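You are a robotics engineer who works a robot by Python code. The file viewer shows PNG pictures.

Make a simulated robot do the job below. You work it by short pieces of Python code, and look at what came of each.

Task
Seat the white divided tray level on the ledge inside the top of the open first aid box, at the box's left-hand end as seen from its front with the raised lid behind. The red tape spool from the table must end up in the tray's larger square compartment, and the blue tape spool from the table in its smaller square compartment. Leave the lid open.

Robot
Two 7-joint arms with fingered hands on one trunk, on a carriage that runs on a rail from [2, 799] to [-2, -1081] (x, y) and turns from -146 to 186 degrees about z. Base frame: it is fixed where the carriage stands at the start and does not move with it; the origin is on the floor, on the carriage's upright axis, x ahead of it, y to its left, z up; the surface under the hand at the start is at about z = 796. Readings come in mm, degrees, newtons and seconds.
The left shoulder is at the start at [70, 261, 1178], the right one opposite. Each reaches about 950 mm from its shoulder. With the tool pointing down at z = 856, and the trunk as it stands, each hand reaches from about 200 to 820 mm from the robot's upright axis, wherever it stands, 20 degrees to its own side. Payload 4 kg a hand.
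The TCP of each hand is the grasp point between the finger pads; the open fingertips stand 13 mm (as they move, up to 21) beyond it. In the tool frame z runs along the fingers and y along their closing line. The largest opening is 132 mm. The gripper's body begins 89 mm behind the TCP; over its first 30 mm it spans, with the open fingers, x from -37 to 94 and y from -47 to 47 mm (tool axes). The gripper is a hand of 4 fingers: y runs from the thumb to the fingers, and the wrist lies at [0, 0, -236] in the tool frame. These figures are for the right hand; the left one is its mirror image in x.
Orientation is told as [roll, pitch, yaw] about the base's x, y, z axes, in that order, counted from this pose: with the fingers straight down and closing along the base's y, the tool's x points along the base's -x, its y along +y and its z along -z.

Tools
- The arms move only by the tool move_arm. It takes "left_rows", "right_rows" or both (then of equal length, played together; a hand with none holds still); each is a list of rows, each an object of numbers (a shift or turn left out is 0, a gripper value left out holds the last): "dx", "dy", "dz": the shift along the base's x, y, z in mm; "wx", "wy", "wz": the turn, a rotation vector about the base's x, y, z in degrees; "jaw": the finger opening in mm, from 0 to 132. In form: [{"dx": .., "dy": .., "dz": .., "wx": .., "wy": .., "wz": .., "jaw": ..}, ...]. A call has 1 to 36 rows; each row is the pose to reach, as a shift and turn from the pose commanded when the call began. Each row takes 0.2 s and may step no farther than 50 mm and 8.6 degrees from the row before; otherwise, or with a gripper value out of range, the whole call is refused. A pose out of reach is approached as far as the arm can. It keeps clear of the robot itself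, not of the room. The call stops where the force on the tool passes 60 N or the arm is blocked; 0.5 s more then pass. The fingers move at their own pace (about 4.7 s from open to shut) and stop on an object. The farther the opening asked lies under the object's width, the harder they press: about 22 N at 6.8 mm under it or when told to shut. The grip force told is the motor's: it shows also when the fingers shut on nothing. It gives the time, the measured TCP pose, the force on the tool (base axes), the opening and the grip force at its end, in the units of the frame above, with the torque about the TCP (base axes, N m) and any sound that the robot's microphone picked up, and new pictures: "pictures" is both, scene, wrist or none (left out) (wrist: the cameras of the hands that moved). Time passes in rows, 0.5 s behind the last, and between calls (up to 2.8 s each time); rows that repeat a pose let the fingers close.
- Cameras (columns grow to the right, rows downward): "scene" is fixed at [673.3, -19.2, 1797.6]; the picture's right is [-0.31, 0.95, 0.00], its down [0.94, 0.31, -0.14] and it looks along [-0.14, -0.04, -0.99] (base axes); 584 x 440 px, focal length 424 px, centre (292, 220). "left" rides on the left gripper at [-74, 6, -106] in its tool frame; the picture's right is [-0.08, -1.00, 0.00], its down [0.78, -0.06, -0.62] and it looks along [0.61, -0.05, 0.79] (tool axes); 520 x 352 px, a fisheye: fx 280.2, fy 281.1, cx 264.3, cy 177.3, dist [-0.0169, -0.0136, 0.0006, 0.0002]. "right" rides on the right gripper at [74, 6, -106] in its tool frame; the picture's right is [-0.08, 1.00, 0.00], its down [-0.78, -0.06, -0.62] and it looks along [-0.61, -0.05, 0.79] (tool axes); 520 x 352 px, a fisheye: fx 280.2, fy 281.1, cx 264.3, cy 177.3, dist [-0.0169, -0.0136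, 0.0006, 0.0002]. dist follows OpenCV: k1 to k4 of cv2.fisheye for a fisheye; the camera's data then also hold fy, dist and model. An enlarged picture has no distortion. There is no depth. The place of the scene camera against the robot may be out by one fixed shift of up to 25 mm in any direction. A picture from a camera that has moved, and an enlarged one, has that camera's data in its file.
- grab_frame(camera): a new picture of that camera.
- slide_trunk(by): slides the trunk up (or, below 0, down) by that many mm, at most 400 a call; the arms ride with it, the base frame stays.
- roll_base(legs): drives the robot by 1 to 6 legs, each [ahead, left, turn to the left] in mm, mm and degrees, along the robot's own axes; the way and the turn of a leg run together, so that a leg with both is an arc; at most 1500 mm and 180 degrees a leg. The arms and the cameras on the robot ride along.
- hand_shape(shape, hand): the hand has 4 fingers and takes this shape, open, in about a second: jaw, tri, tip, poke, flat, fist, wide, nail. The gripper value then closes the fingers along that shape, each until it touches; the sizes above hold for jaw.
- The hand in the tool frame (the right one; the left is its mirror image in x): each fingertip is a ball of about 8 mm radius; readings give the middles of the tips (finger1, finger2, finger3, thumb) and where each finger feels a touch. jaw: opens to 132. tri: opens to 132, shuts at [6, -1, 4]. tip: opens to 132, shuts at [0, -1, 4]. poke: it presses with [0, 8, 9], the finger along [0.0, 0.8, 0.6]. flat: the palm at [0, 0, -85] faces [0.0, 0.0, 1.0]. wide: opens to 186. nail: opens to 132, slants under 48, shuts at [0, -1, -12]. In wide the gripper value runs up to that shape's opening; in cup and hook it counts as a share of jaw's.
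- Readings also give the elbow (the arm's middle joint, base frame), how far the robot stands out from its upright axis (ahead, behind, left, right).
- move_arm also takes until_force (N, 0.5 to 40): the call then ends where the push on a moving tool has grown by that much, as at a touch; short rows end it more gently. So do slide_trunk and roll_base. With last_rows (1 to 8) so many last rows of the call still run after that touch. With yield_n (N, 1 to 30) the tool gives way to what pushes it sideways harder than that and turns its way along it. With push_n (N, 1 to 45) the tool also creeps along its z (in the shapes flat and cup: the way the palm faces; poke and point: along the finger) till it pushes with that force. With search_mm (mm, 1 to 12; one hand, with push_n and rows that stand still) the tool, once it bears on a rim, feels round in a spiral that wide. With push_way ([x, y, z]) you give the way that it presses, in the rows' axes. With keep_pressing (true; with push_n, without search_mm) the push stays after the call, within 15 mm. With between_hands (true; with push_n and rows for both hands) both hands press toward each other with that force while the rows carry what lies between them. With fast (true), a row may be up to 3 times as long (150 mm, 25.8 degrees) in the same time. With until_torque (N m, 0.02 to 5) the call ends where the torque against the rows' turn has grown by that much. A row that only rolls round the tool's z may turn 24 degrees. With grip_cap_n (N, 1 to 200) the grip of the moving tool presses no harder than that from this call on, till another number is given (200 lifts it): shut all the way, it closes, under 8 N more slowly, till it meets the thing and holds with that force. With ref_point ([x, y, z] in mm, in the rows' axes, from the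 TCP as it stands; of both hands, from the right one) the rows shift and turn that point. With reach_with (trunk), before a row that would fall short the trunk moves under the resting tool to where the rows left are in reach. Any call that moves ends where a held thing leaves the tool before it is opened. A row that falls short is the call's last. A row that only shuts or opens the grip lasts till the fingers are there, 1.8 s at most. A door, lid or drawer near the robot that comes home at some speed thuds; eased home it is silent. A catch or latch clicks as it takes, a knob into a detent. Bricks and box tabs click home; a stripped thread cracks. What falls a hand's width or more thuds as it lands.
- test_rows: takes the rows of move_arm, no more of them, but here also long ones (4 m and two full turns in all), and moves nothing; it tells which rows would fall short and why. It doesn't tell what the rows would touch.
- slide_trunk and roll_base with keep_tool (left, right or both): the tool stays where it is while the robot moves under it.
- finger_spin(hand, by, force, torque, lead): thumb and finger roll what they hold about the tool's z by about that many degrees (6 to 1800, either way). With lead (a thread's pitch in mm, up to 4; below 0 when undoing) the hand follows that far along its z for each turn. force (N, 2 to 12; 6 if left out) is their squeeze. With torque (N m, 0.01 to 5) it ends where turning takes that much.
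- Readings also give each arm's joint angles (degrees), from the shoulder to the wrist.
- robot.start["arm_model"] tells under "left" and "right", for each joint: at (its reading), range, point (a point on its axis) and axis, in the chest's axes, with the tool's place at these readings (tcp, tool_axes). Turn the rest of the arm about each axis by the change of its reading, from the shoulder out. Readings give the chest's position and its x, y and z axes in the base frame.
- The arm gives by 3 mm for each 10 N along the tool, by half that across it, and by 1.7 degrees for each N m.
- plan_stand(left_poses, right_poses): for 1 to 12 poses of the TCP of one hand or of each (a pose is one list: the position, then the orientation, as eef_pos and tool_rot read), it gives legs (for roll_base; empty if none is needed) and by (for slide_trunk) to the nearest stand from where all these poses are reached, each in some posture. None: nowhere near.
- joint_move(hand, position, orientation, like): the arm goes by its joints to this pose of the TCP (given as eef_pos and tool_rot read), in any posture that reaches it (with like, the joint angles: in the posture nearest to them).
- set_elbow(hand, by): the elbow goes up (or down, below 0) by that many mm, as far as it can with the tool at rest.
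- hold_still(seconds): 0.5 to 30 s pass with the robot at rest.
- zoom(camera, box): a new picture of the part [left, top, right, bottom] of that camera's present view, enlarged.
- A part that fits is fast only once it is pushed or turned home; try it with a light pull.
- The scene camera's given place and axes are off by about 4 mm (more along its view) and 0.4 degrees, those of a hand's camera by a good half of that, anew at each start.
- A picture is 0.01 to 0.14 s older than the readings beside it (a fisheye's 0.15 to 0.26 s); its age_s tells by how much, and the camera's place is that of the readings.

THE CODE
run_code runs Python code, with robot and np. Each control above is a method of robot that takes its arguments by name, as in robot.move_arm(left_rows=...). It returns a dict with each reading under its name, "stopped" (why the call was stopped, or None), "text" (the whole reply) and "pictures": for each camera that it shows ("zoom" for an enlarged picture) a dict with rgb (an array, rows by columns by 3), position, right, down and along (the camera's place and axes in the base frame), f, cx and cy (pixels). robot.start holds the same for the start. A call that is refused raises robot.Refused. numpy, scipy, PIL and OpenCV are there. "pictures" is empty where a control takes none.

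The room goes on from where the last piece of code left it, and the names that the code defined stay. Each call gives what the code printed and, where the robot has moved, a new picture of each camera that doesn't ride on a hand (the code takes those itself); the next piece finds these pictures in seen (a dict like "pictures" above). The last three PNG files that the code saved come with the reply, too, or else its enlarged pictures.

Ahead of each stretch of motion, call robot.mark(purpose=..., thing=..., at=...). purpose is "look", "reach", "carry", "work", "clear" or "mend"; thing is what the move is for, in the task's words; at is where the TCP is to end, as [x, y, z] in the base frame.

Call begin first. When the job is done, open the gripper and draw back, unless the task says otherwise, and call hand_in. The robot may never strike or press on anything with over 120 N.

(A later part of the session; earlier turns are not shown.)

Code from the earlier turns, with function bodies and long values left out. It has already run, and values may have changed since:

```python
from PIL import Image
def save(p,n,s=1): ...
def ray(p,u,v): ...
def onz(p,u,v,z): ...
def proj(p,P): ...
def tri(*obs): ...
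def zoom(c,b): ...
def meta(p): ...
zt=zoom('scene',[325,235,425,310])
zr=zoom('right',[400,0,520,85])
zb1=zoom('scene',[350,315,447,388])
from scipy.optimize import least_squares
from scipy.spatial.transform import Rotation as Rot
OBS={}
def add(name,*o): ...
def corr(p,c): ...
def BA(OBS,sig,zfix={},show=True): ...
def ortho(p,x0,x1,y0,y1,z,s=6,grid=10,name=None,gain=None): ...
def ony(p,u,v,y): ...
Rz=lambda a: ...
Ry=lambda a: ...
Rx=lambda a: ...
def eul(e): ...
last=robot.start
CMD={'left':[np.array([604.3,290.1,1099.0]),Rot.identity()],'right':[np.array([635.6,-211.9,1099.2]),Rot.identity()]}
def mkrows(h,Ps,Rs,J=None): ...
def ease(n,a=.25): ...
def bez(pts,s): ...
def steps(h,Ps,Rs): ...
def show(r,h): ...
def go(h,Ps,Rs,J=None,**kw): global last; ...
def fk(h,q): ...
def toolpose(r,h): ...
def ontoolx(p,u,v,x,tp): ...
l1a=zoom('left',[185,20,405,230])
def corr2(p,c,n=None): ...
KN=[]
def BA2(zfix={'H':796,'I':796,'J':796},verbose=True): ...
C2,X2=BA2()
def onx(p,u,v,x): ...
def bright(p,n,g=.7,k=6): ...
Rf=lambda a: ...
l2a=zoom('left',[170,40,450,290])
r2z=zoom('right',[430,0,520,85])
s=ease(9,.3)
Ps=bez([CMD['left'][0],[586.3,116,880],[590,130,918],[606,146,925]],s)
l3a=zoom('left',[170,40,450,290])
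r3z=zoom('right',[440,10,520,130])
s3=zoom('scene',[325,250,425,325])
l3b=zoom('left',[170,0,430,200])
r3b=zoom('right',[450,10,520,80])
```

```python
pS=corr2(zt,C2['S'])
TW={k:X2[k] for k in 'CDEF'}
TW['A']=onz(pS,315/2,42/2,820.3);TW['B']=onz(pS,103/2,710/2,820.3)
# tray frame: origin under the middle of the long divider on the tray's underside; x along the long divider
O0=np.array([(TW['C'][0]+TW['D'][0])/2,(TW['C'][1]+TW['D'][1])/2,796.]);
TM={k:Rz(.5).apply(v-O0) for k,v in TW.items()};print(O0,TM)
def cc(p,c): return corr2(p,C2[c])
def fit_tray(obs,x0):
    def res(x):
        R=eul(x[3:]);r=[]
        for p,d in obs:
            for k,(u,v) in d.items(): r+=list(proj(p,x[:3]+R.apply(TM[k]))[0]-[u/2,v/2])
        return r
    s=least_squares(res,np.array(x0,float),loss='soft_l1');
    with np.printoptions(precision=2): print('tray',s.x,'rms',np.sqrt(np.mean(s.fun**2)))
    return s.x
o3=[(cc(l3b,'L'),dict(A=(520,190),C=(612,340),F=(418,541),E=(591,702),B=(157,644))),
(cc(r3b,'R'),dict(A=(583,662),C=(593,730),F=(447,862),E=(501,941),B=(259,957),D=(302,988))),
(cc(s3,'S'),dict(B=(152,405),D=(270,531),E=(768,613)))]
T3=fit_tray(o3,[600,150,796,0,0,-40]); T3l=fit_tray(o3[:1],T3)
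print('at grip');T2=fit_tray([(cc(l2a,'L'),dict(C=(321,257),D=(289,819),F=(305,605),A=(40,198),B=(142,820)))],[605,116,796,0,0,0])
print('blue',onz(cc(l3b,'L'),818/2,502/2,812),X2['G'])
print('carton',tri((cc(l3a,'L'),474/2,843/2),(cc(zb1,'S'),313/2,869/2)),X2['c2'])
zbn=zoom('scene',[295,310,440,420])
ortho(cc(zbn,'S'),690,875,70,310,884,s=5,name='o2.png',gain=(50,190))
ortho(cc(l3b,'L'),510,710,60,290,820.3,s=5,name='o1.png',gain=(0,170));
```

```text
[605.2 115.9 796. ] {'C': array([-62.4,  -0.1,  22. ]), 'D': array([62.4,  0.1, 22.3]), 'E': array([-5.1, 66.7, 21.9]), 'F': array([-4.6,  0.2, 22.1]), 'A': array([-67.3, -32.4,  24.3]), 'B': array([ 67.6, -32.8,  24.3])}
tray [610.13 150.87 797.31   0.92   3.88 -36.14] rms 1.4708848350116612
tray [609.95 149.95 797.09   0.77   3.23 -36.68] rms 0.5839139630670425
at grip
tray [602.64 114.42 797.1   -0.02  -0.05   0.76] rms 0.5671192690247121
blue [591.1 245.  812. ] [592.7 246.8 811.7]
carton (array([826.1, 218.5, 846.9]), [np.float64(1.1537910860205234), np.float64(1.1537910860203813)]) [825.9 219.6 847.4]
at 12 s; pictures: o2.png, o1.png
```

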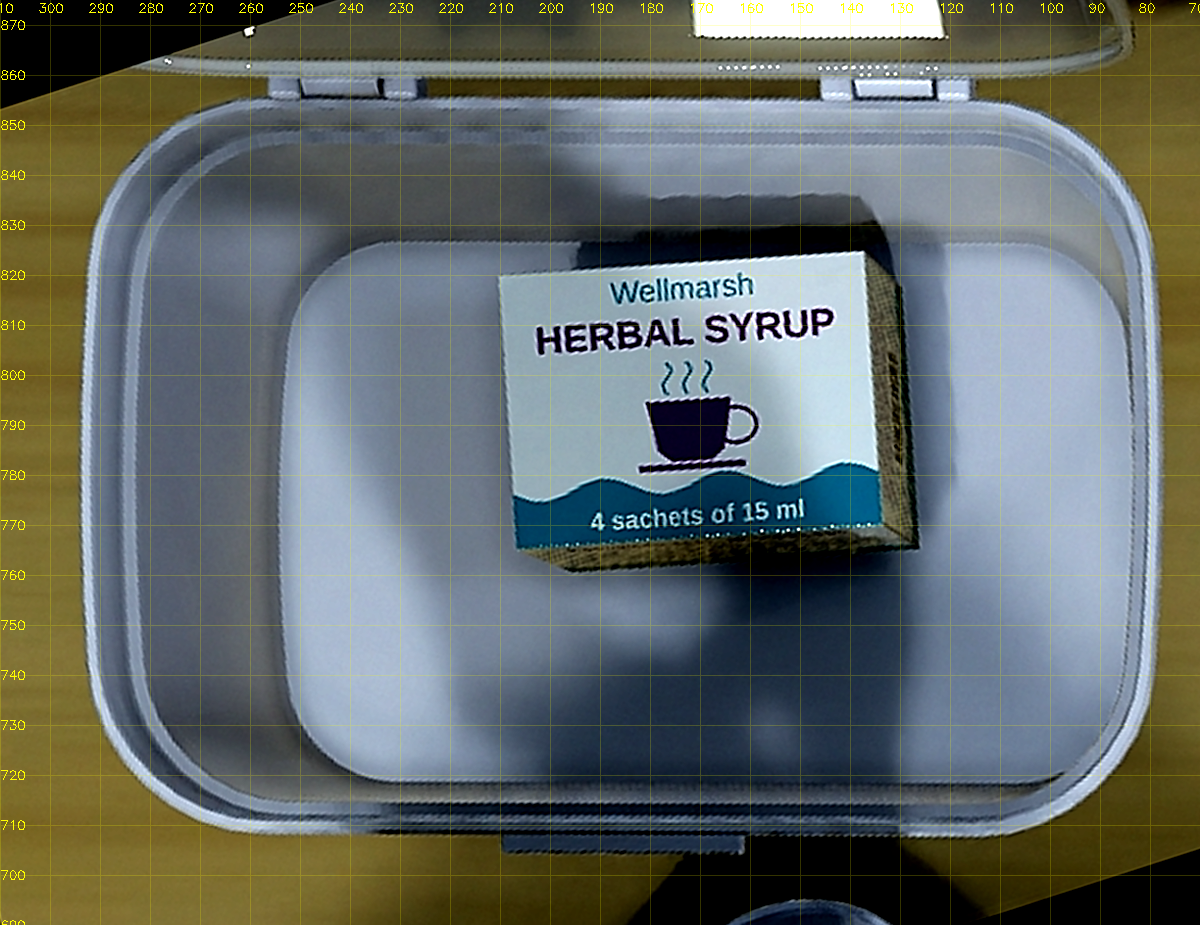

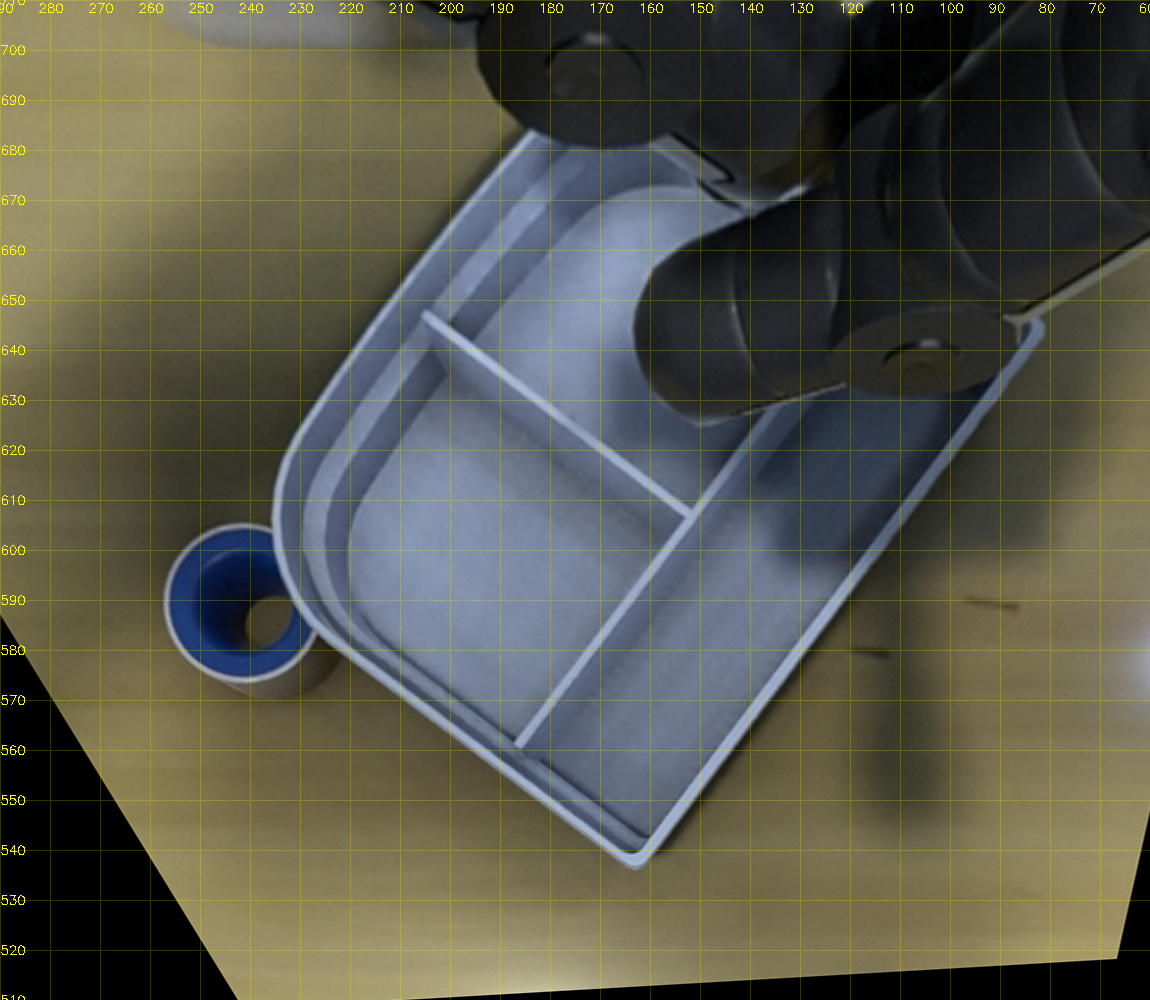

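```python
print(zr['position'],r3b['position'],l3b['position'],l3a['position'],last['left_eef_pos'])
add('M1',('S',s3,220,172),('L3',l3b,171,439),('R3',r3b,283,849))
add('M2',('S',s3,368,163),('L3',l3b,274,404),('R3',r3b,347,818))
add('H',('R3',r3b,681,552));add('I',('R3',r3b,239,634));add('J',('R3',r3b,315,626))
add('c2',('L3',l3a,474,843));add('c1',('L3',l3a,492,764))
for (nm,p),(_,d) in zip([('L3',l3b),('R3',r3b),('S',s3)],o3):
    for k,uv in d.items(): add(k+'3',(nm,p,*uv))
import inspect
def BA2(zfix={'H':796,'I':796,'J':796,'M1':796,'M2':796},verbose=True):
    shots=sorted({c for n in OBS for c,*_ in OBS[n] if c!='S'});cams=['S','L','R']+shots
    sg={'S':np.array([15,15,15,.4,.4,.4]),'L':np.array([2,2,3,.25,.25,.25]),'R':np.array([2,2,3,.25,.25,.25])}
    for s_ in shots: sg[s_]=np.array([.8,.8,.8,.2,.2,.2])
    names=[n for n in OBS if len(OBS[n])>1]
    x0=np.r_[np.zeros(6*len(cams)),np.ravel([tri(*[(p,u,v) for c,p,u,v in OBS[n]])[0] for n in names])]
    def res(x,ret=False):
        C={c:x[6*i:6*i+6] for i,c in enumerate(cams)};X=x[6*len(cams):].reshape(-1,3);r=[];E={};cache={}
        for n,P in zip(names,X):
            E[n]=[]
            for c,p,u,v in OBS[n]:
                if id(p) not in cache: cache[id(p)]=corr2(p,C[c[0]],C[c] if c!='S' else None)
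                e=proj(cache[id(p)],P)[0]-[u,v];r+=list(e/0.8);E[n].append(np.linalg.norm(e))
            if n in zfix: r.append((P[2]-zfix[n])/1)
        E['kn']=[]
        for c,p,P,u,v in KN:
            e=proj(corr2(p,C[c]),P)[0]-[u,v];r+=list(e/2.5);E['kn'].append(e)
        for c in cams: r+=list(C[c]/sg[c])
        return (C,dict(zip(names,X)),E) if ret else np.array(r)
    s=least_squares(res,x0,loss='soft_l1',f_scale=2,max_nfev=25)
    C,X,E=res(s.x,True)
    if verbose:
        with np.printoptions(precision=2):
            for c in C: print(c,C[c])
        for n in X: print(n,X[n],np.array(E[n]))
    return C,X
C2,X2=BA2()
TW={k:X2[k] for k in 'CDEF'};pS=cc(zt,'S')
TW['A']=onz(pS,315/2,42/2,820.3);TW['B']=onz(pS,103/2,710/2,820.3)
O0=np.array([(TW['C'][0]+TW['D'][0])/2,(TW['C'][1]+TW['D'][1])/2,796.]);TM={k:Rz(.5).apply(v-O0) for k,v in TW.items()}
o3=[(corr2(l3b,C2['L'],C2['L3']),o3[0][1]),(corr2(r3b,C2['R'],C2['R3']),o3[1][1]),(cc(s3,'S'),o3[2][1])]
T3=fit_tray(o3,T3)
```

```text
[ 562.7 -205.2 1204.3] [ 562.6 -205.2 1204.4] [ 523.4  151.2 1026.2] [ 523.4  151.2 1026.2] [607.1, 146.9, 926.0]
S [ 7.2   3.29 17.69  0.07 -0.19  0.14]
L [-0.62 -1.03  2.29 -0.06  0.06  0.22]
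R [-0.69  1.84 -0.47 -0.17 -0.14 -0.06]
L0 [ 0.51  0.27  0.08 -0.09  0.03  0.06]
L1 [ 0.03 -0.25 -0.11  0.04 -0.01  0.09]
L3 [ 0.62  0.26  0.21 -0.06  0.21 -0.02]
R0 [-0.25  0.37 -0.14 -0.01 -0.07  0.03]
R3 [ 0.14 -0.09  0.11 -0.09 -0.01 -0.06]
A [537.1  83.5 820.2] [0.7 1.  1.2]
B [671.8  82.1 818.6] [0.6 0.4 1. ]
C [542.3 116.  818.3] [0.3 0.1 0.2 0.1]
D [667.1 115.  818.3] [0.3 0.2 0.4 0.3]
E [600.2 182.3 818.1] [0.4 0.3 0.3 0.1]
F [600.  115.8 818.2] [0.4 1.  1.2 0.3]
G [592.3 246.4 811.8] [0.4 0.5 1.2 0.5]
H [504.4 208.3 795.8] [0.2 0.3 0.3 0.1 0.2]
I [514.   28.7 796.1] [0.  0.1 0.2]
J [514.3  62.  796.2] [0.3 0.3 0. ]
red [ 804.4 -331.9  815.8] [0.3 0.3]
ycap [ 747.4 -284.5  906.6] [0.2 0.2]
gcap [ 773.5 -218.3  906.8] [0.3 0.3]
c1 [769.  214.7 848. ] [0.4 0.2 0.6]
c2 [825.6 219.1 847.4] [0.1 0.1 0.2]
c3 [768.7 215.4 798.9] [0.2 0.2]
lug- [704.4 161.9 880.5] [0.4 0.8 0.7]
lug+ [704.3 210.1 880.7] [0.5 1.2 0.8]
h1 [857.3 233.3 885.7] [0.1 0.1]
h2 [856.6 248.3 887.1] [0.1 0.2]
latch [ 842.   153.1 1041. ] [0.1 0.1]
M1 [597.3  85.9 796. ] [0.4 0.3 0.5]
M2 [586.6 113.2 795.8] [0.5 0.4 0.4]
A3 [538.  163.9 824.8] [0.  0.1]
C3 [560.9 187.8 821.8] [0.2 0.4]
F3 [607.  153.4 821.2] [0.2 0.4]
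E3 [647.  206.7 820.1] [0.1 0.6 0.2]
B3 [645.7  83.9 816.7] [0.7 2.1 0.8]
D3 [661.6 112.5 817.1] [1.2 0.4]
tray [610.37 151.26 796.84   0.84   3.26 -36.57] rms 0.9006667769605746
at 12 s; pictures: none, as the robot has not moved
```

```python
Rt=eul([.5,2.6,-36.6]);Ot=np.array([610.4,151.3,798])
Rrel=Rx(-2)*Ry(-5)*Rz(180)
Pg=Ot+Rt.apply([-19,-17,16.4]);Rg=Rt*Rrel
print(Pg)
robot.mark(purpose='mend',thing='white divided tray',at=[float(v) for v in Pg])
s=ease(9,.3)
Ps=bez([CMD['left'][0],Pg+[0,0,70],Pg+[0,0,30]],s)
def slerp(a,b,s): 
    w=(b*a.inv()).as_rotvec();return [Rot.from_rotvec(w*t)*a for t in s]
Rs=slerp(CMD['left'][1],Rg,s);print(steps('left',Ps,Rs))
r=go('left',Ps,Rs,[48]*9,grip_cap_n=10)
l4a=zoom('left',[170,20,450,270]);bright(l4a,'a.png')
tp4=toolpose(last,'left')
```

```text
[585.5 148.4 815.1]
(np.float64(13.222486377971482), np.float64(5.803294954706992))
stopped None t 14.3
  left_eef_pos [586.6, 148.5, 845.9]
  left_tool_rot [1.5, 2.1, 143.5]
  left_contact_force [0.6, 1.0, -0.8]
  left_moment [0.01, -0.01, -0.01]
  left_width 47.0
  left_gripper_force 0.0
  left_shape jaw
  left_fingertips [[-22.8, 32.8, 6.0], [0.1, 32.1, 6.4], [22.8, 32.5, 6.7], [-0.3, -33.1, 3.2]]
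  left_joint angles [76.1, 31.8, -83.6, 81.7, -100.6, 84.8, 102.8]
  left_elbow [394.6, 432.1, 1100.5]
  left joints allow a turn about the tool's z of [270.0, -70.0]
  chest position [0.5, 1.0, 1177.9]
  cmd [585.5 148.4 845.1] [  1.5   2.4 143.5]
at 14 s; pictures: scene, a.png
```

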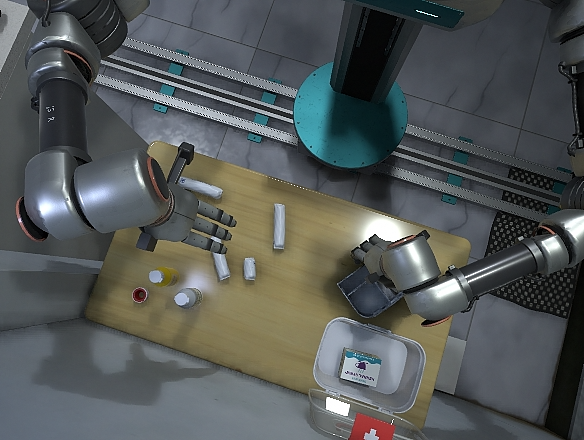

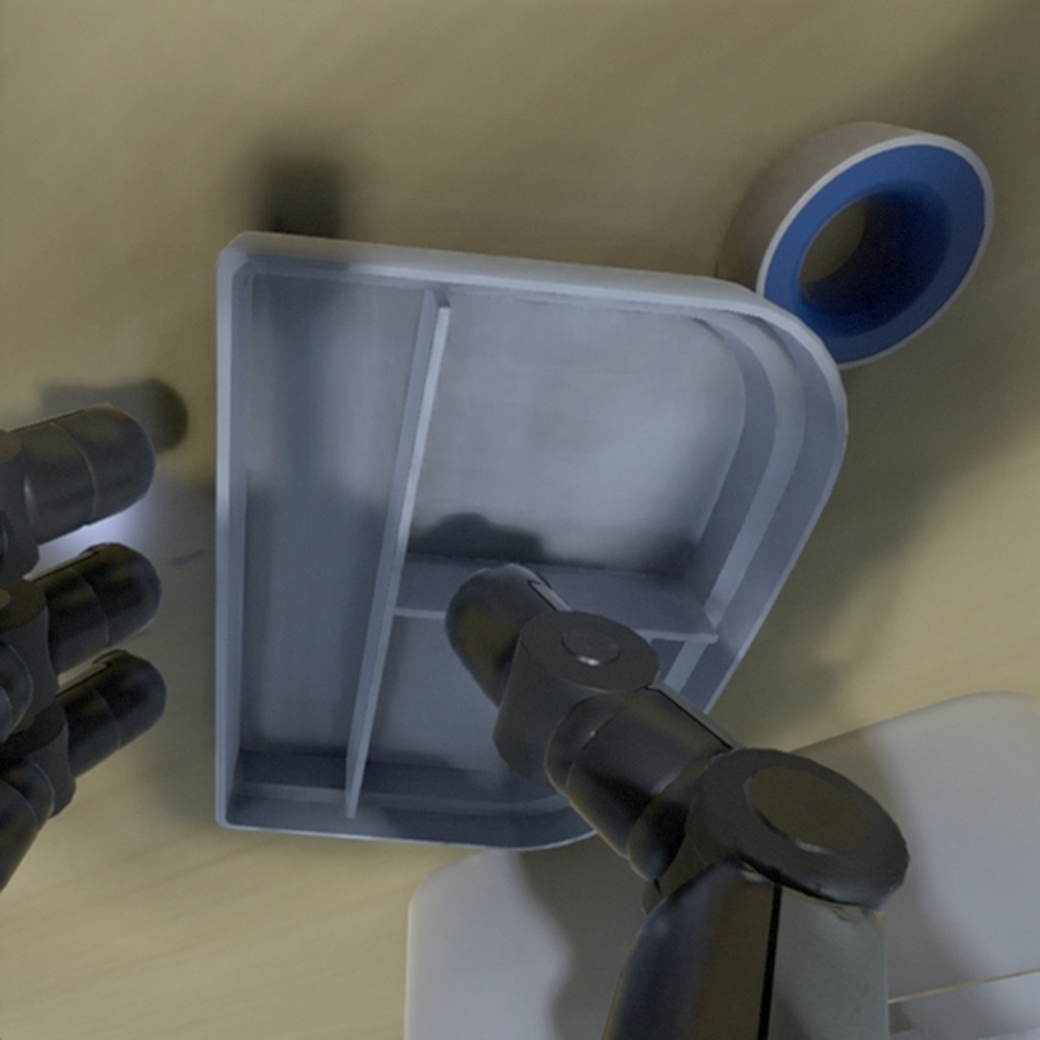

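```python
T4=fit_tray([(cc(l4a,'L'),dict(C=(445,310),D=(351,815),F=(390,611),E=(716,638),A=(227,261),B=(222,823)))],T3)
Rt4=eul(T4[3:]);print('TCP in tray',Rt4.inv().apply(tp4[0]-T4[:3]))
for t in last['left_fingertips']: print(Rt4.inv().apply(tp4[0]+tp4[1]@t-[0,0,30]-T4[:3]))
T1=fit_tray([(cc(l1a,'L'),dict(C=(367,259),D=(316,939),E=(774,690),F=(337,666),A=(57,194),B=(152,951)))],[605,116,796,0,0,0])
```

```text
tray [608.97 150.71 798.8    0.42   2.37 -36.82] rms 0.4797178663364925
TCP in tray [-18.5 -14.8  46.5]
[-39.4 -48.2   9.9]
[-16.6 -47.3  11.2]
[  6.1 -47.6  12.7]
[-17.4  17.9  12.2]
tray [604.46 115.51 796.58   0.16   0.73  -0.15] rms 1.1283484515747835
at 14 s; pictures: none, as the robot has not moved
```

```python
Pg=CMD['left'][0]+Rz(-36.8).apply([-1,-1.8,-30]);Rg=Rt4*Rx(-2.7)*Ry(-5)*Rz(180)
s=ease(6,.3)
Ps=bez([CMD['left'][0],Pg+[0,0,22],Pg],s)
r=go('left',Ps,slerp(CMD['left'][1],Rg,s),until_force=4)
if not r['stopped']:
    r=go('left',[Pg]*4,[Rg]*4,[27]*4,grip_cap_n=10)
l5a=zoom('left',[170,40,480,290]);bright(l5a,'a.png')
tp5=toolpose(last,'left')
```

```text
time_s: 16.7
left_eef_pos: [584.6, 147.9, 817.0]
left_tool_rot: [2.2, 2.2, 143.5]
left_contact_force: [-0.5, -0.5, -0.1]
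left_moment: [0.05, -0.02, 0.0]
left_width: 47.5
left_gripper_force: 0.0
left_shape: jaw
left_fingertips: [[-22.8, 32.8, 6.0], [0.1, 32.1, 6.4], [22.8, 32.5, 6.7], [-0.1, -34.5, 3.2]]
left_touch: [-, -, -, [-5.4, -38.3, 13.9]]
left_joint angles: [73.6, 31.7, -84.1, 80.7, -101.7, 82.3, 102.1]
left_elbow: [391.0, 432.3, 1089.9]
right_eef_pos: [635.3, -211.9, 1099.2]
right_tool_rot: [0.0, -0.1, 0.0]
right_contact_force: [-0.3, -0.8, -0.7]
right_moment: [0.01, 0.01, -0.01]
right_width: 131.9
right_gripper_force: 0.0
right_shape: jaw
right_fingertips: [[22.7, 73.9, 6.1], [0.2, 74.2, 5.2], [-22.7, 73.9, 5.4], [0.1, -75.0, 3.8]]
right_joint angles: [94.8, 29.8, -70.8, 66.1, -95.1, 111.4, 126.0]
right_elbow: [405.0, -420.0, 1218.0]
left joints allow a turn about the tool's z of: [270.0, -70.0]
trunk travel left (down, up): [-656.0, 284.0]
robot x, y, heading: [-0.1, -1.6, 0.2]
stands out: [728.0, 219.0, 1009.0, 1292.0]
chest position: [0.3, 1.0, 1177.9]
chest axes: [[1.0, 0.0, 0.0002], [0.0, 1.0, 0.0], [-0.0002, 0.0, 1.0]]
stopped in row 6 (left hand): the force on the tool changed by as much as was asked; the commanded pose now lies on the row's line, as far along as the tool gotstopped stopped in row 6 (left hand): the force on the tool changed by as much as was asked; the commanded pose now lies on the row's line, as far along as the tool got t 16.7
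  left_eef_pos [584.6, 147.9, 817.0]
  left_tool_rot [2.2, 2.2, 143.5]
  left_contact_force [-0.5, -0.5, -0.1]
  left_moment [0.05, -0.02, 0.0]
  left_width 47.5
  left_gripper_force 0.0
  left_shape jaw
  left_fingertips [[-22.8, 32.8, 6.0], [0.1, 32.1, 6.4], [22.8, 32.5, 6.7], [-0.1, -34.5, 3.2]]
  left_touch [None, None, None, [-5.4, -38.3, 13.9]]
  left_joint angles [73.6, 31.7, -84.1, 80.7, -101.7, 82.3, 102.1]
  left_elbow [391.0, 432.3, 1089.9]
  left joints allow a turn about the tool's z of [270.0, -70.0]
  chest position [0.3, 1.0, 1177.9]
  cmd [584.6 147.9 817. ] [  2.2   2.2 143.5]
at 17 s; pictures: scene, a.png
```

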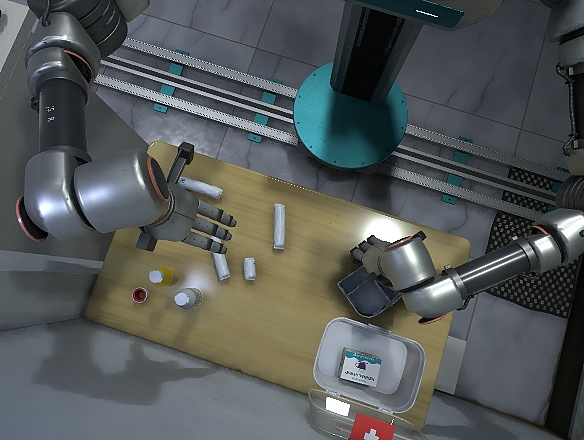

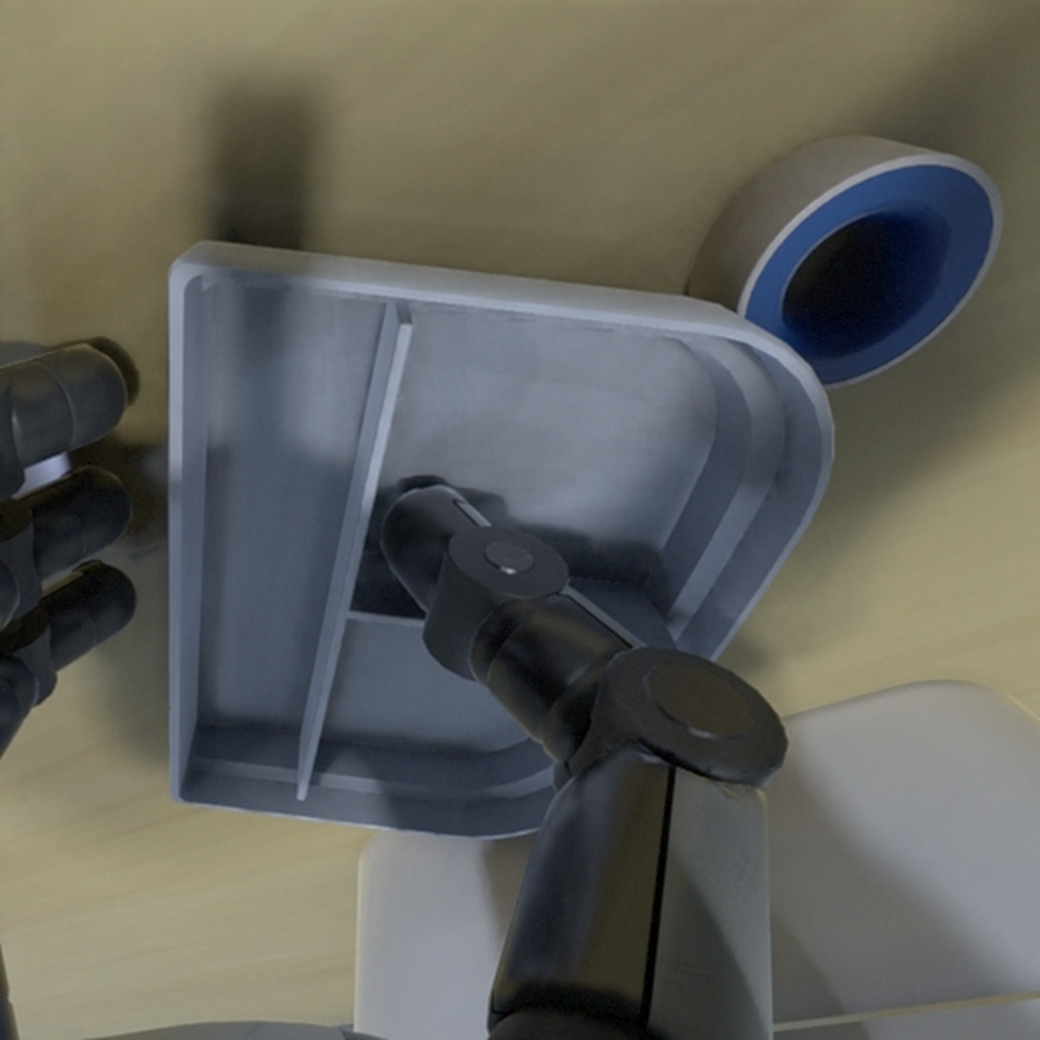

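```python
CMD['left']=[np.array([Pg[0],Pg[1],816.5]),Rg]
Pg=CMD['left'][0]+[0,0,1]
r=go('left',[Pg]*4,[Rg]*4,[27]*4,grip_cap_n=10)
l5a=zoom('left',[170,40,480,290]);bright(l5a,'a.png')
tp5=toolpose(last,'left')
```

```text
stopped None t 17.9
  left_eef_pos [584.7, 148.0, 817.2]
  left_tool_rot [2.2, 2.2, 143.5]
  left_contact_force [0.3, 0.2, -0.4]
  left_mean force [0.25, 0.07, 0.47]
  left_moment [-0.02, 0.0, 0.01]
  left_width 31.2
  left_gripper_force 10.1
  left_shape jaw
  left_fingertips [[-23.1, 25.0, 4.9], [0.2, 23.9, 5.3], [23.1, 23.4, 4.9], [0.2, -25.3, 2.9]]
  left_touch [[-23.2, 17.7, 3.8], [-0.6, 18.0, 4.3], [22.7, 17.4, 4.8], [-0.7, -17.2, 3.5]]
  left_joint angles [73.6, 31.8, -84.1, 80.7, -101.6, 82.3, 102.1]
  left_elbow [389.1, 428.8, 1088.5]
  left joints allow a turn about the tool's z of [270.0, -70.0]
  chest position [0.6, 1.0, 1177.9]
  cmd [583.7 147.6 817.5] [  2.3   2.6 143.4]
at 18 s; pictures: scene, a.png
```

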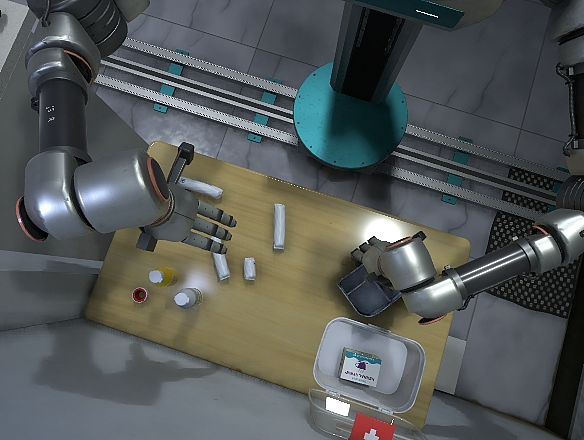

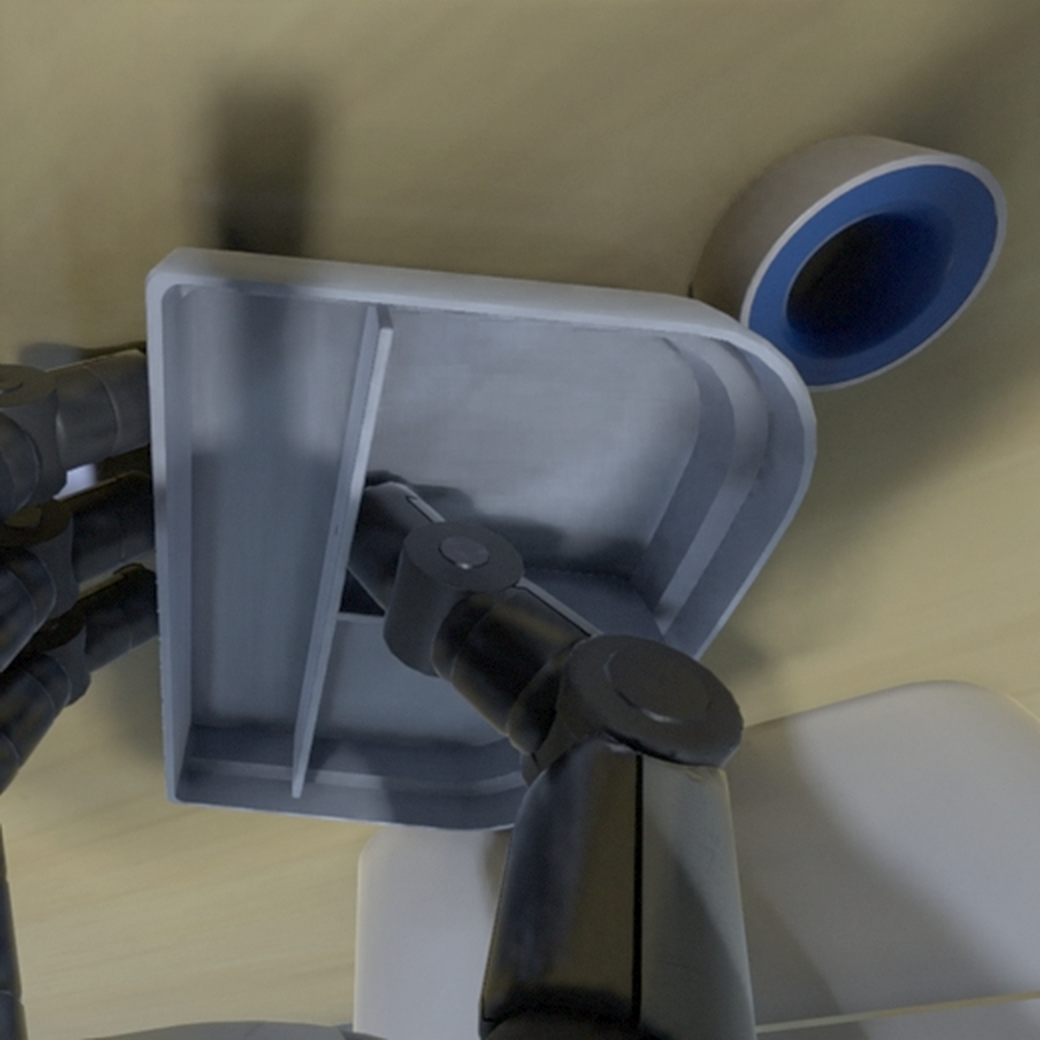

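```python
robot.mark(purpose='carry',thing='white divided tray',at=[762,199,881])
s=ease(4,.4)
r=go('left',[Pg+[0,0,22*t] for t in s],[Rg]*4)
l6a=zoom('left',[170,40,480,290]);bright(l6a,'a.png')
tp6=toolpose(last,'left')
```

```text
stopped None t 19.1
  left_eef_pos [583.1, 146.8, 840.2]
  left_tool_rot [2.2, 2.2, 143.6]
  left_contact_force [0.8, -0.8, -0.2]
  left_moment [0.01, 0.04, -0.01]
  left_width 30.7
  left_gripper_force 9.8
  left_shape jaw
  left_fingertips [[-23.1, 25.0, 4.9], [0.2, 23.9, 5.3], [23.1, 23.4, 4.9], [0.2, -25.3, 2.9]]
  left_touch [[-22.7, 17.8, 5.6], [0.1, 17.0, 5.1], [22.8, 17.0, 5.1], [-0.3, -18.3, 4.1]]
  left_joint angles [75.3, 32.1, -83.3, 81.7, -100.5, 84.3, 102.6]
  left_elbow [391.3, 432.9, 1097.2]
  left joints allow a turn about the tool's z of [270.0, -70.0]
  chest position [0.6, 1.0, 1177.9]
  cmd [583.7 147.6 839.5] [  2.3   2.6 143.4]
at 19 s; pictures: scene, a.png
```

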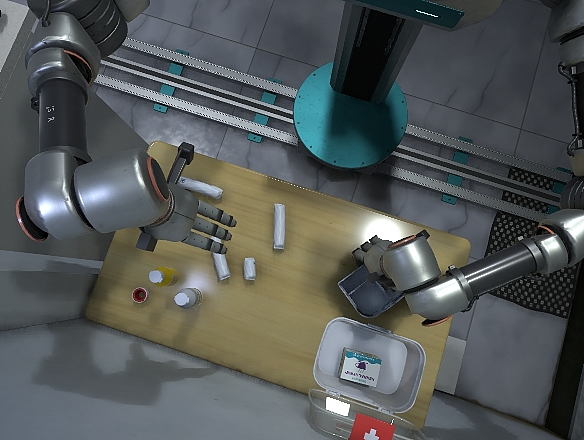

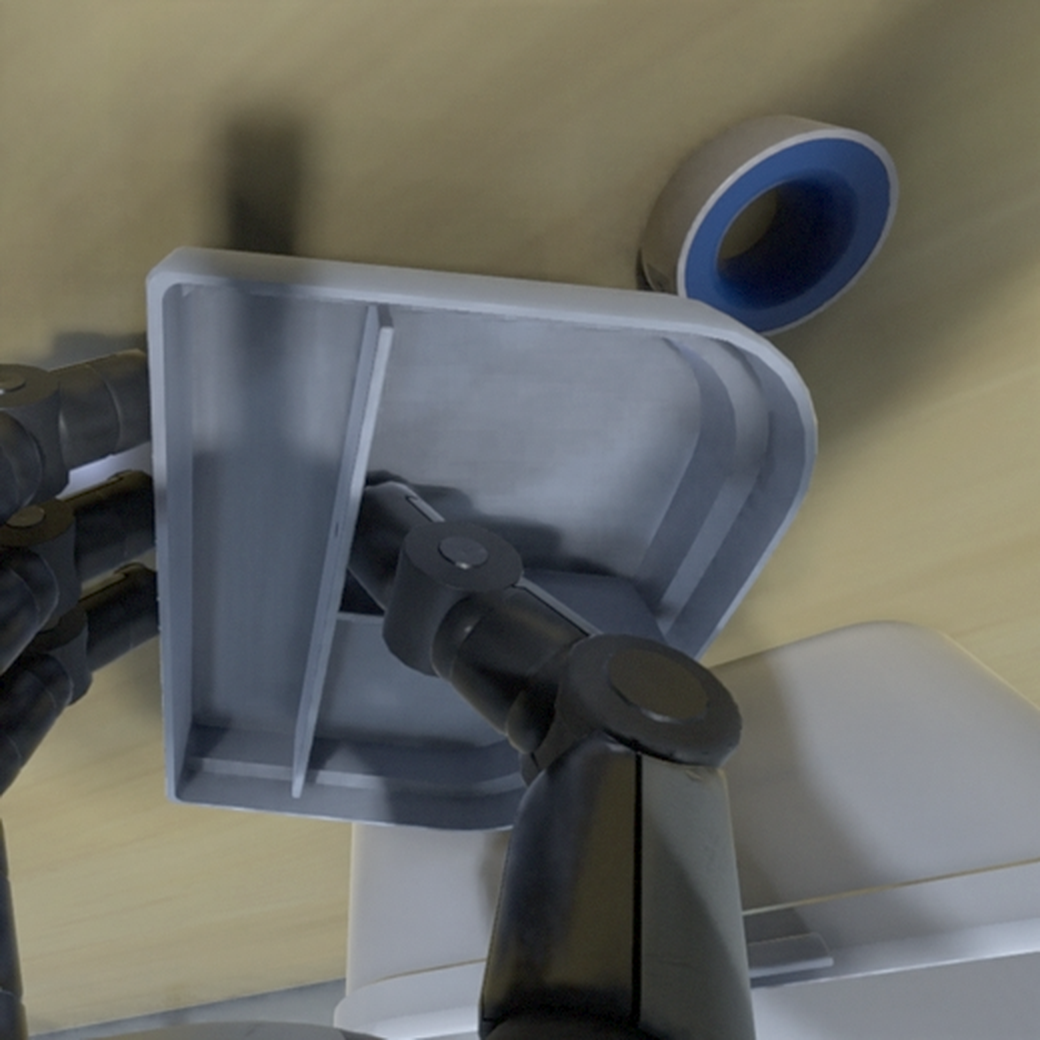

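```python
T6=fit_tray([(cc(l6a,'L'),dict(C=(387,330),D=(296,796),F=(333,617),A=(156,283),B=(171,799)))],T4+[0,0,22,0,0,0])
Rt6=eul(T6[3:]);relP=Rt6.inv().apply(tp6[0]-T6[:3]);relR=Rt6.inv()*eul(last['left_tool_rot'])
print(relP,relR.as_euler('xyz',degrees=True))
Rb=Rz(-.2);Ph=np.array([779.5,214.5,897])+Rb.apply(relP);Rh=Rb*relR
s=ease(18,.3)
p0=CMD['left'][0]
Ps=bez([p0,p0+[-5,0,95],[630,165,945],[745,195,945],Ph],s);Rs=slerp(CMD['left'][1],Rh,np.minimum(1,s*1.25))
# clearance of the tray's underside from the box's front
out=np.array([[x,y,0] for x,y in [(69,-34),(69,45),(60,65),(40,72),(-69,-34),(-69,45)]])
for p,R in zip(Ps,Rs):
    Rtr=R*relR.inv();W=p+Rtr.apply(out-relP);print(p,'front x %.0f bottom z %.0f'%(W[:,0].max(),W[:,2].min()))
print(steps('left',Ps,Rs),robot.test_rows(left_rows=mkrows('left',list(Ps)+[Ph+[2,2,-37]],Rs+[Rh]))['text'])
```

```text
tray [608.07 147.73 822.86   0.91   1.52 -36.32] rms 0.7120774223963661
[-20.  -15.3  17.1] [  3.1   3.7 180. ]
[583.6 147.6 841.3] front x 695 bottom z 822
[583.4 147.6 846.9] front x 695 bottom z 828
[583.5 147.8 856.1] front x 694 bottom z 837
[584.5 148.4 869. ] front x 694 bottom z 850
[588.  149.7 885.2] front x 696 bottom z 867
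[596.3 152.6 902.7] front x 702 bottom z 884
[609.6 156.8 916.8] front x 714 bottom z 899
[626.2 161.9 926.5] front x 729 bottom z 909
[644.5 167.3 932.4] front x 745 bottom z 915
[663.4 172.7 935.7] front x 762 bottom z 918
[682.5 178.1 936.8] front x 778 bottom z 919
[701.7 183.5 936.1] front x 794 bottom z 919
[720.5 188.6 933.7] front x 810 bottom z 917
[736.1 192.9 929.8] front x 825 bottom z 913
[747.7 196.  925. ] front x 837 bottom z 908
[755.1 198.1 919.8] front x 844 bottom z 903
[758.6 199.  915.7] front x 848 bottom z 899
[759.4 199.3 914.1] front x 849 bottom z 897
(np.float64(19.94425853096443), np.float64(3.6094787510411748)) every row is in reach
left fingertips at the last pose, as now bent (base frame): [[739.0, 177.0, 872.0], [762.0, 177.0, 874.0], [784.0, 177.0, 875.0], [762.0, 226.0, 873.0]]
at 19 s; pictures: scene
```

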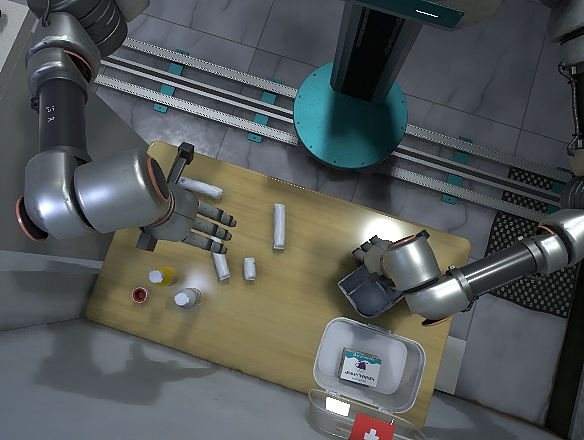

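```python
Ps=bez([p0,p0+[-18,0,100],[620,165,950],[745,195,945],Ph],s)
r=go('left',Ps,Rs)
l7a=zoom('left',[170,40,480,290]);bright(l7a,'a.png')
tp7=toolpose(last,'left')
s7=zoom('scene',[335,322,432,412]);bright(s7,'s.png')
r7=zoom('right',[465,95,520,185]);bright(r7,'r.png')
```

```text
stopped None t 22.9
  left_eef_pos [759.6, 199.4, 914.3]
  left_tool_rot [3.2, 3.6, 179.7]
  left_contact_force [0.2, -0.3, -0.6]
  left_moment [0.03, 0.0, 0.01]
  left_width 30.7
  left_gripper_force 9.7
  left_shape jaw
  left_fingertips [[-23.1, 25.0, 4.9], [0.2, 23.9, 5.3], [23.3, 22.8, 5.5], [0.2, -25.3, 2.9]]
  left_touch [[-22.2, 16.4, 5.3], [0.2, 17.4, 4.4], [22.7, 17.2, 4.3], [0.6, -18.1, 3.7]]
  left_joint angles [84.2, 16.2, -78.1, 32.7, -99.5, 86.4, 105.4]
  left_elbow [432.3, 334.3, 1147.7]
  left joints allow a turn about the tool's z of [270.0, -60.0]
  chest position [0.6, 1.1, 1177.9]
  cmd [759.4 199.3 914.1] [  3.1   3.7 179.8]
at 23 s; pictures: scene, a.png, s.png, r.png
```

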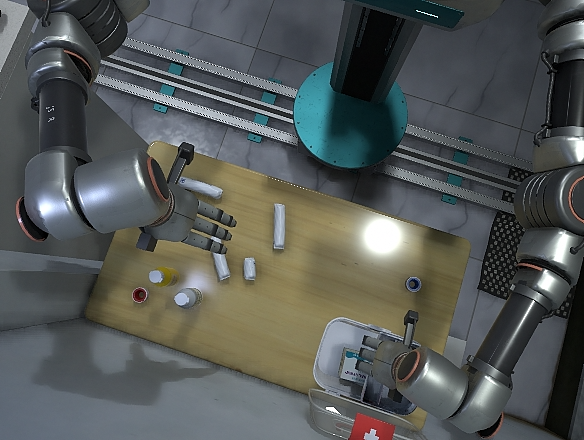

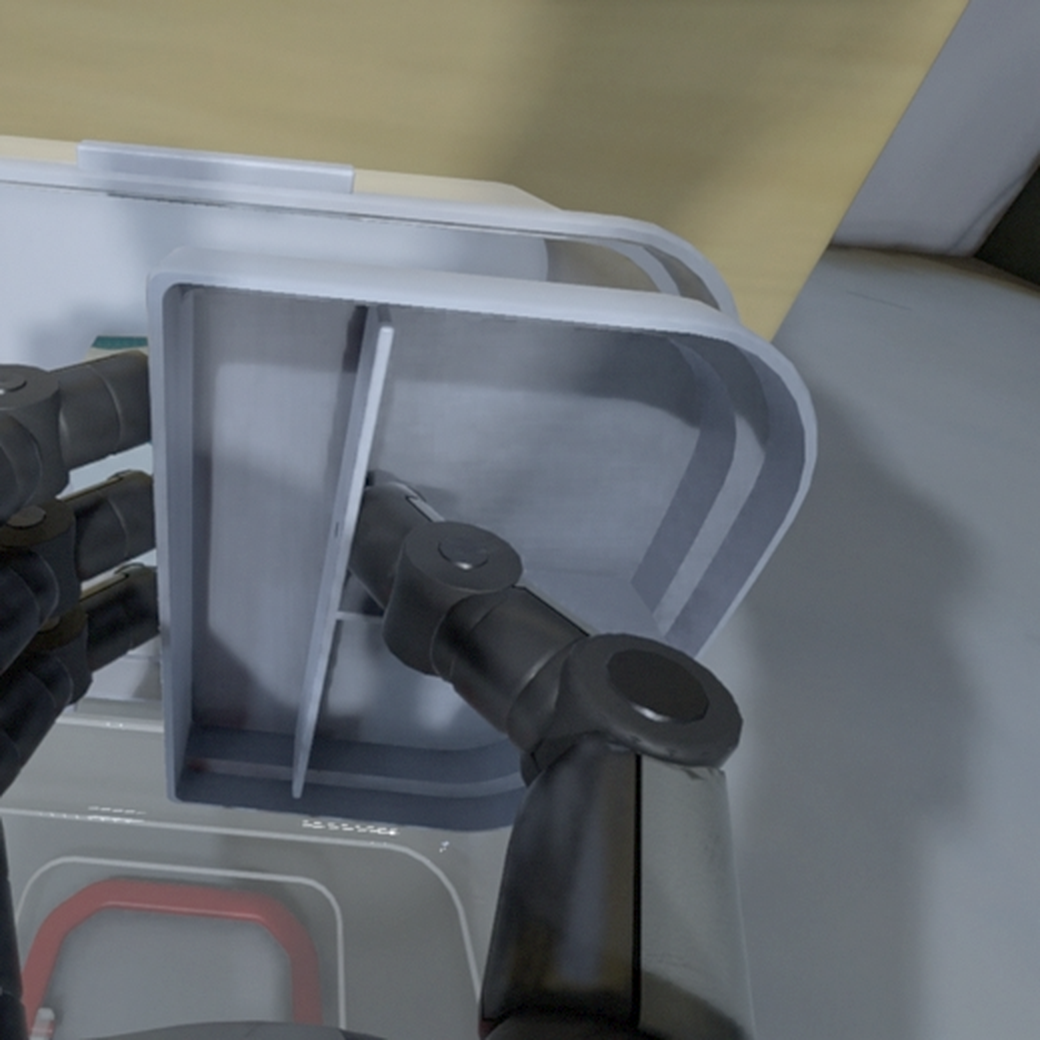

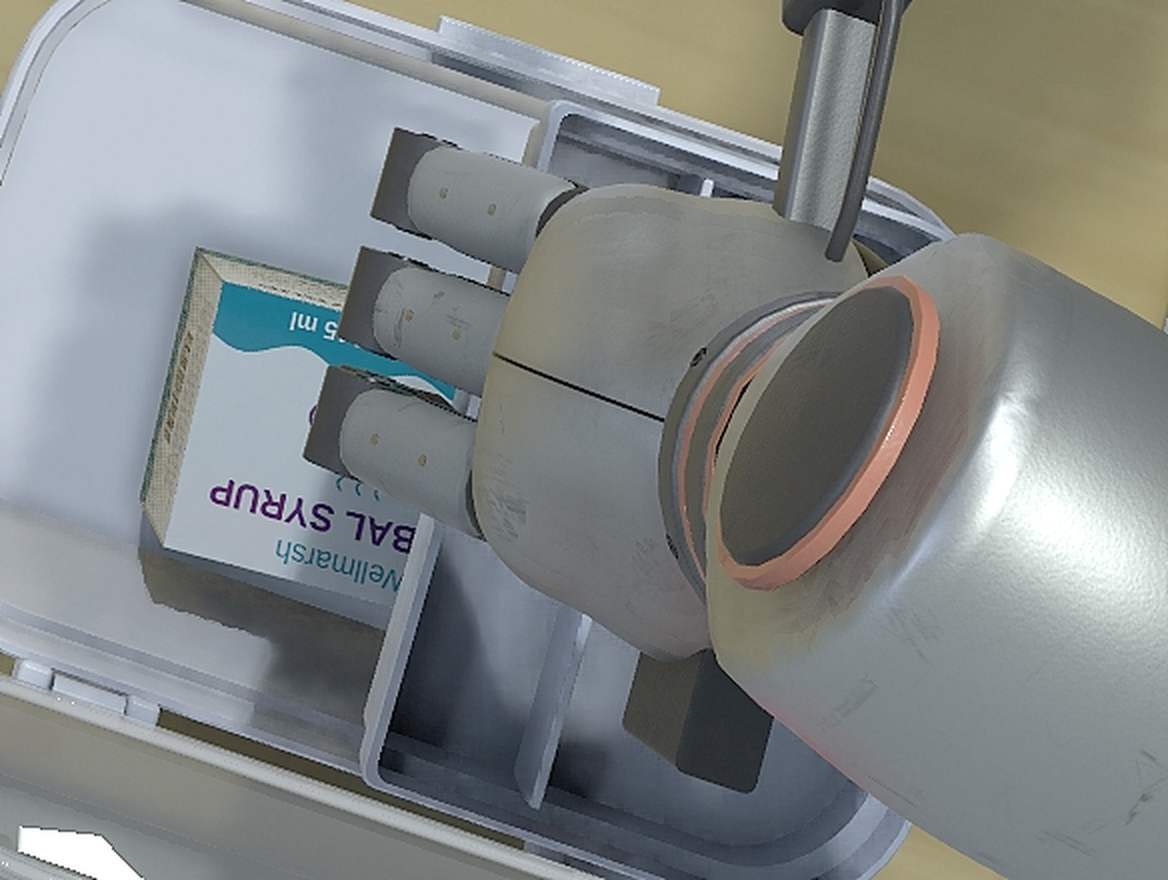

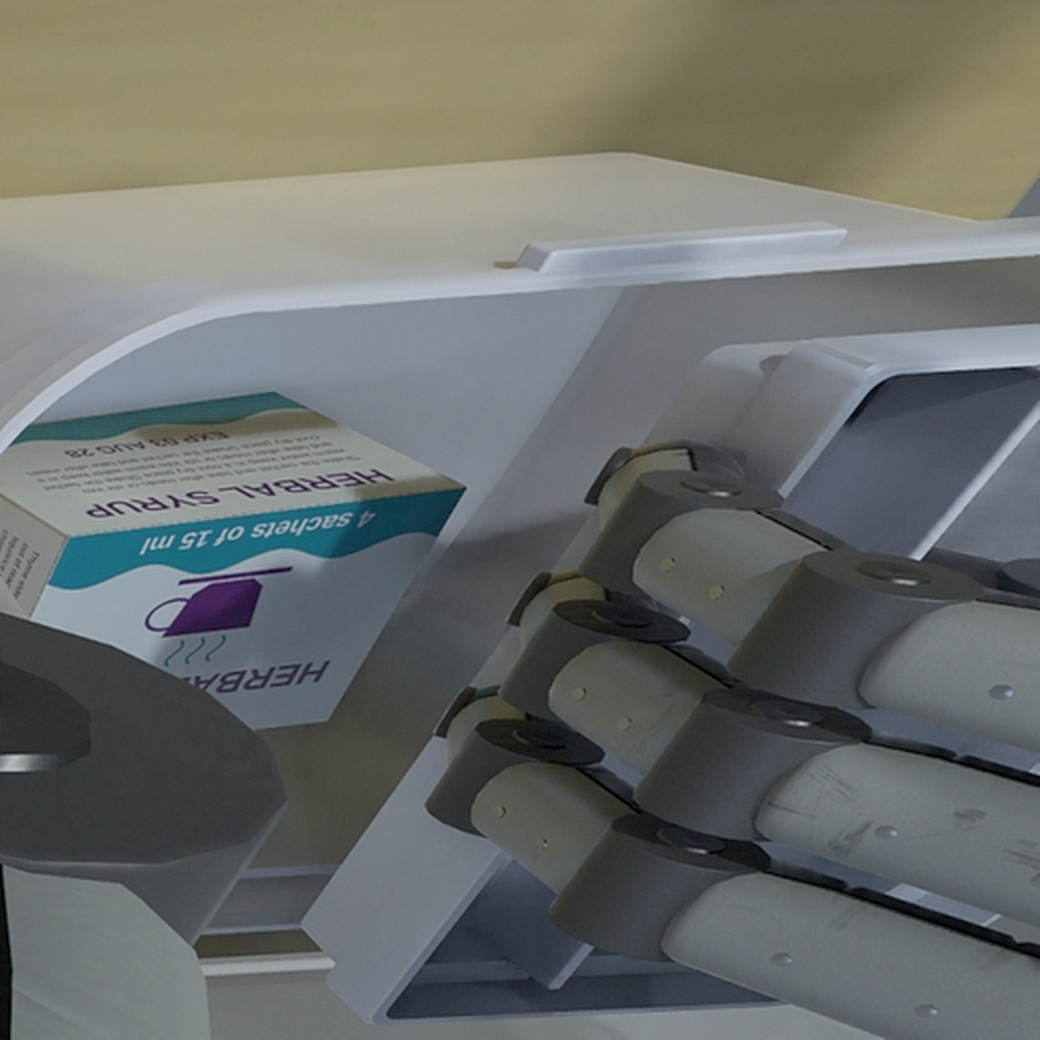

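```python
def anchor(p,c,d,sg=np.array([.8,.8,.8,.2,.2,.2])):
    def res(n):
        q=corr2(p,C2[c],n);r=list(n/sg)
        for k,(u,v) in d.items(): r+=list((proj(q,X2[k])[0]-[u/2,v/2])/1.)
        return r
    s=least_squares(res,np.zeros(6));
    with np.printoptions(precision=2): print('anchor',s.x,s.fun[6:])
    return corr2(p,C2[c],s.x)
r7c=anchor(r7,'R',{'c1':(467,488),'c2':(328,721),'c3':(272,392),'lug+':(847,231)})
l7c=anchor(l7a,'L',{'lug-':(81,144),'lug+':(353,168)})
dl=dict(C=(387,330),D=(296,796),F=(333,617),A=(156,283),B=(171,799))
T7l=fit_tray([(l7c,dl)],[780,215,897,0,0,0])
o=[(r7c,dict(A=(876,371),B=(381,1019),D=(554,987))),(cc(s7,'S'),dict(A=(556,106),B=(372,777),C=(708,181),D=(534,806)))]
T7s=fit_tray(o,T7l);T7=fit_tray(o+[(l7c,dl)],T7l)
a=ortho(l7c,695,790,150,305,884,s=7,gain=(20,190))
b=ortho(l7c,695,790,150,305,T7l[2]+24.3,s=7,gain=(20,190))
Image.fromarray(np.vstack([a,b])).save('o1.png')
a=ortho(cc(zbn,'S'),695,870,170,305,884,s=5,gain=(20,190))
b=ortho(cc(s7,'S'),695,870,170,305,T7[2]+24.3,s=5,gain=(20,190))
Image.fromarray(np.hstack([a,b])).save('o2.png')
```

```text
anchor [-0.21 -0.25  0.51 -0.1  -0.03 -0.02] [-0.4   1.3  -0.57  0.2   2.5   0.38 -1.24 -1.65]
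anchor [-0.82  1.05 -0.63 -0.08 -0.13 -0.07] [-1.81  0.14  1.36  0.43]
tray [779.2  214.48 897.22  -0.11   0.13  -0.21] rms 0.7128376857084373
tray [780.32 214.45 895.1   -1.58  -1.51  -0.27] rms 1.5558348204734456
tray [779.95 214.92 896.37   0.7   -0.62   0.  ] rms 1.4325522324100843
at 23 s; pictures: o1.png, o2.png
```

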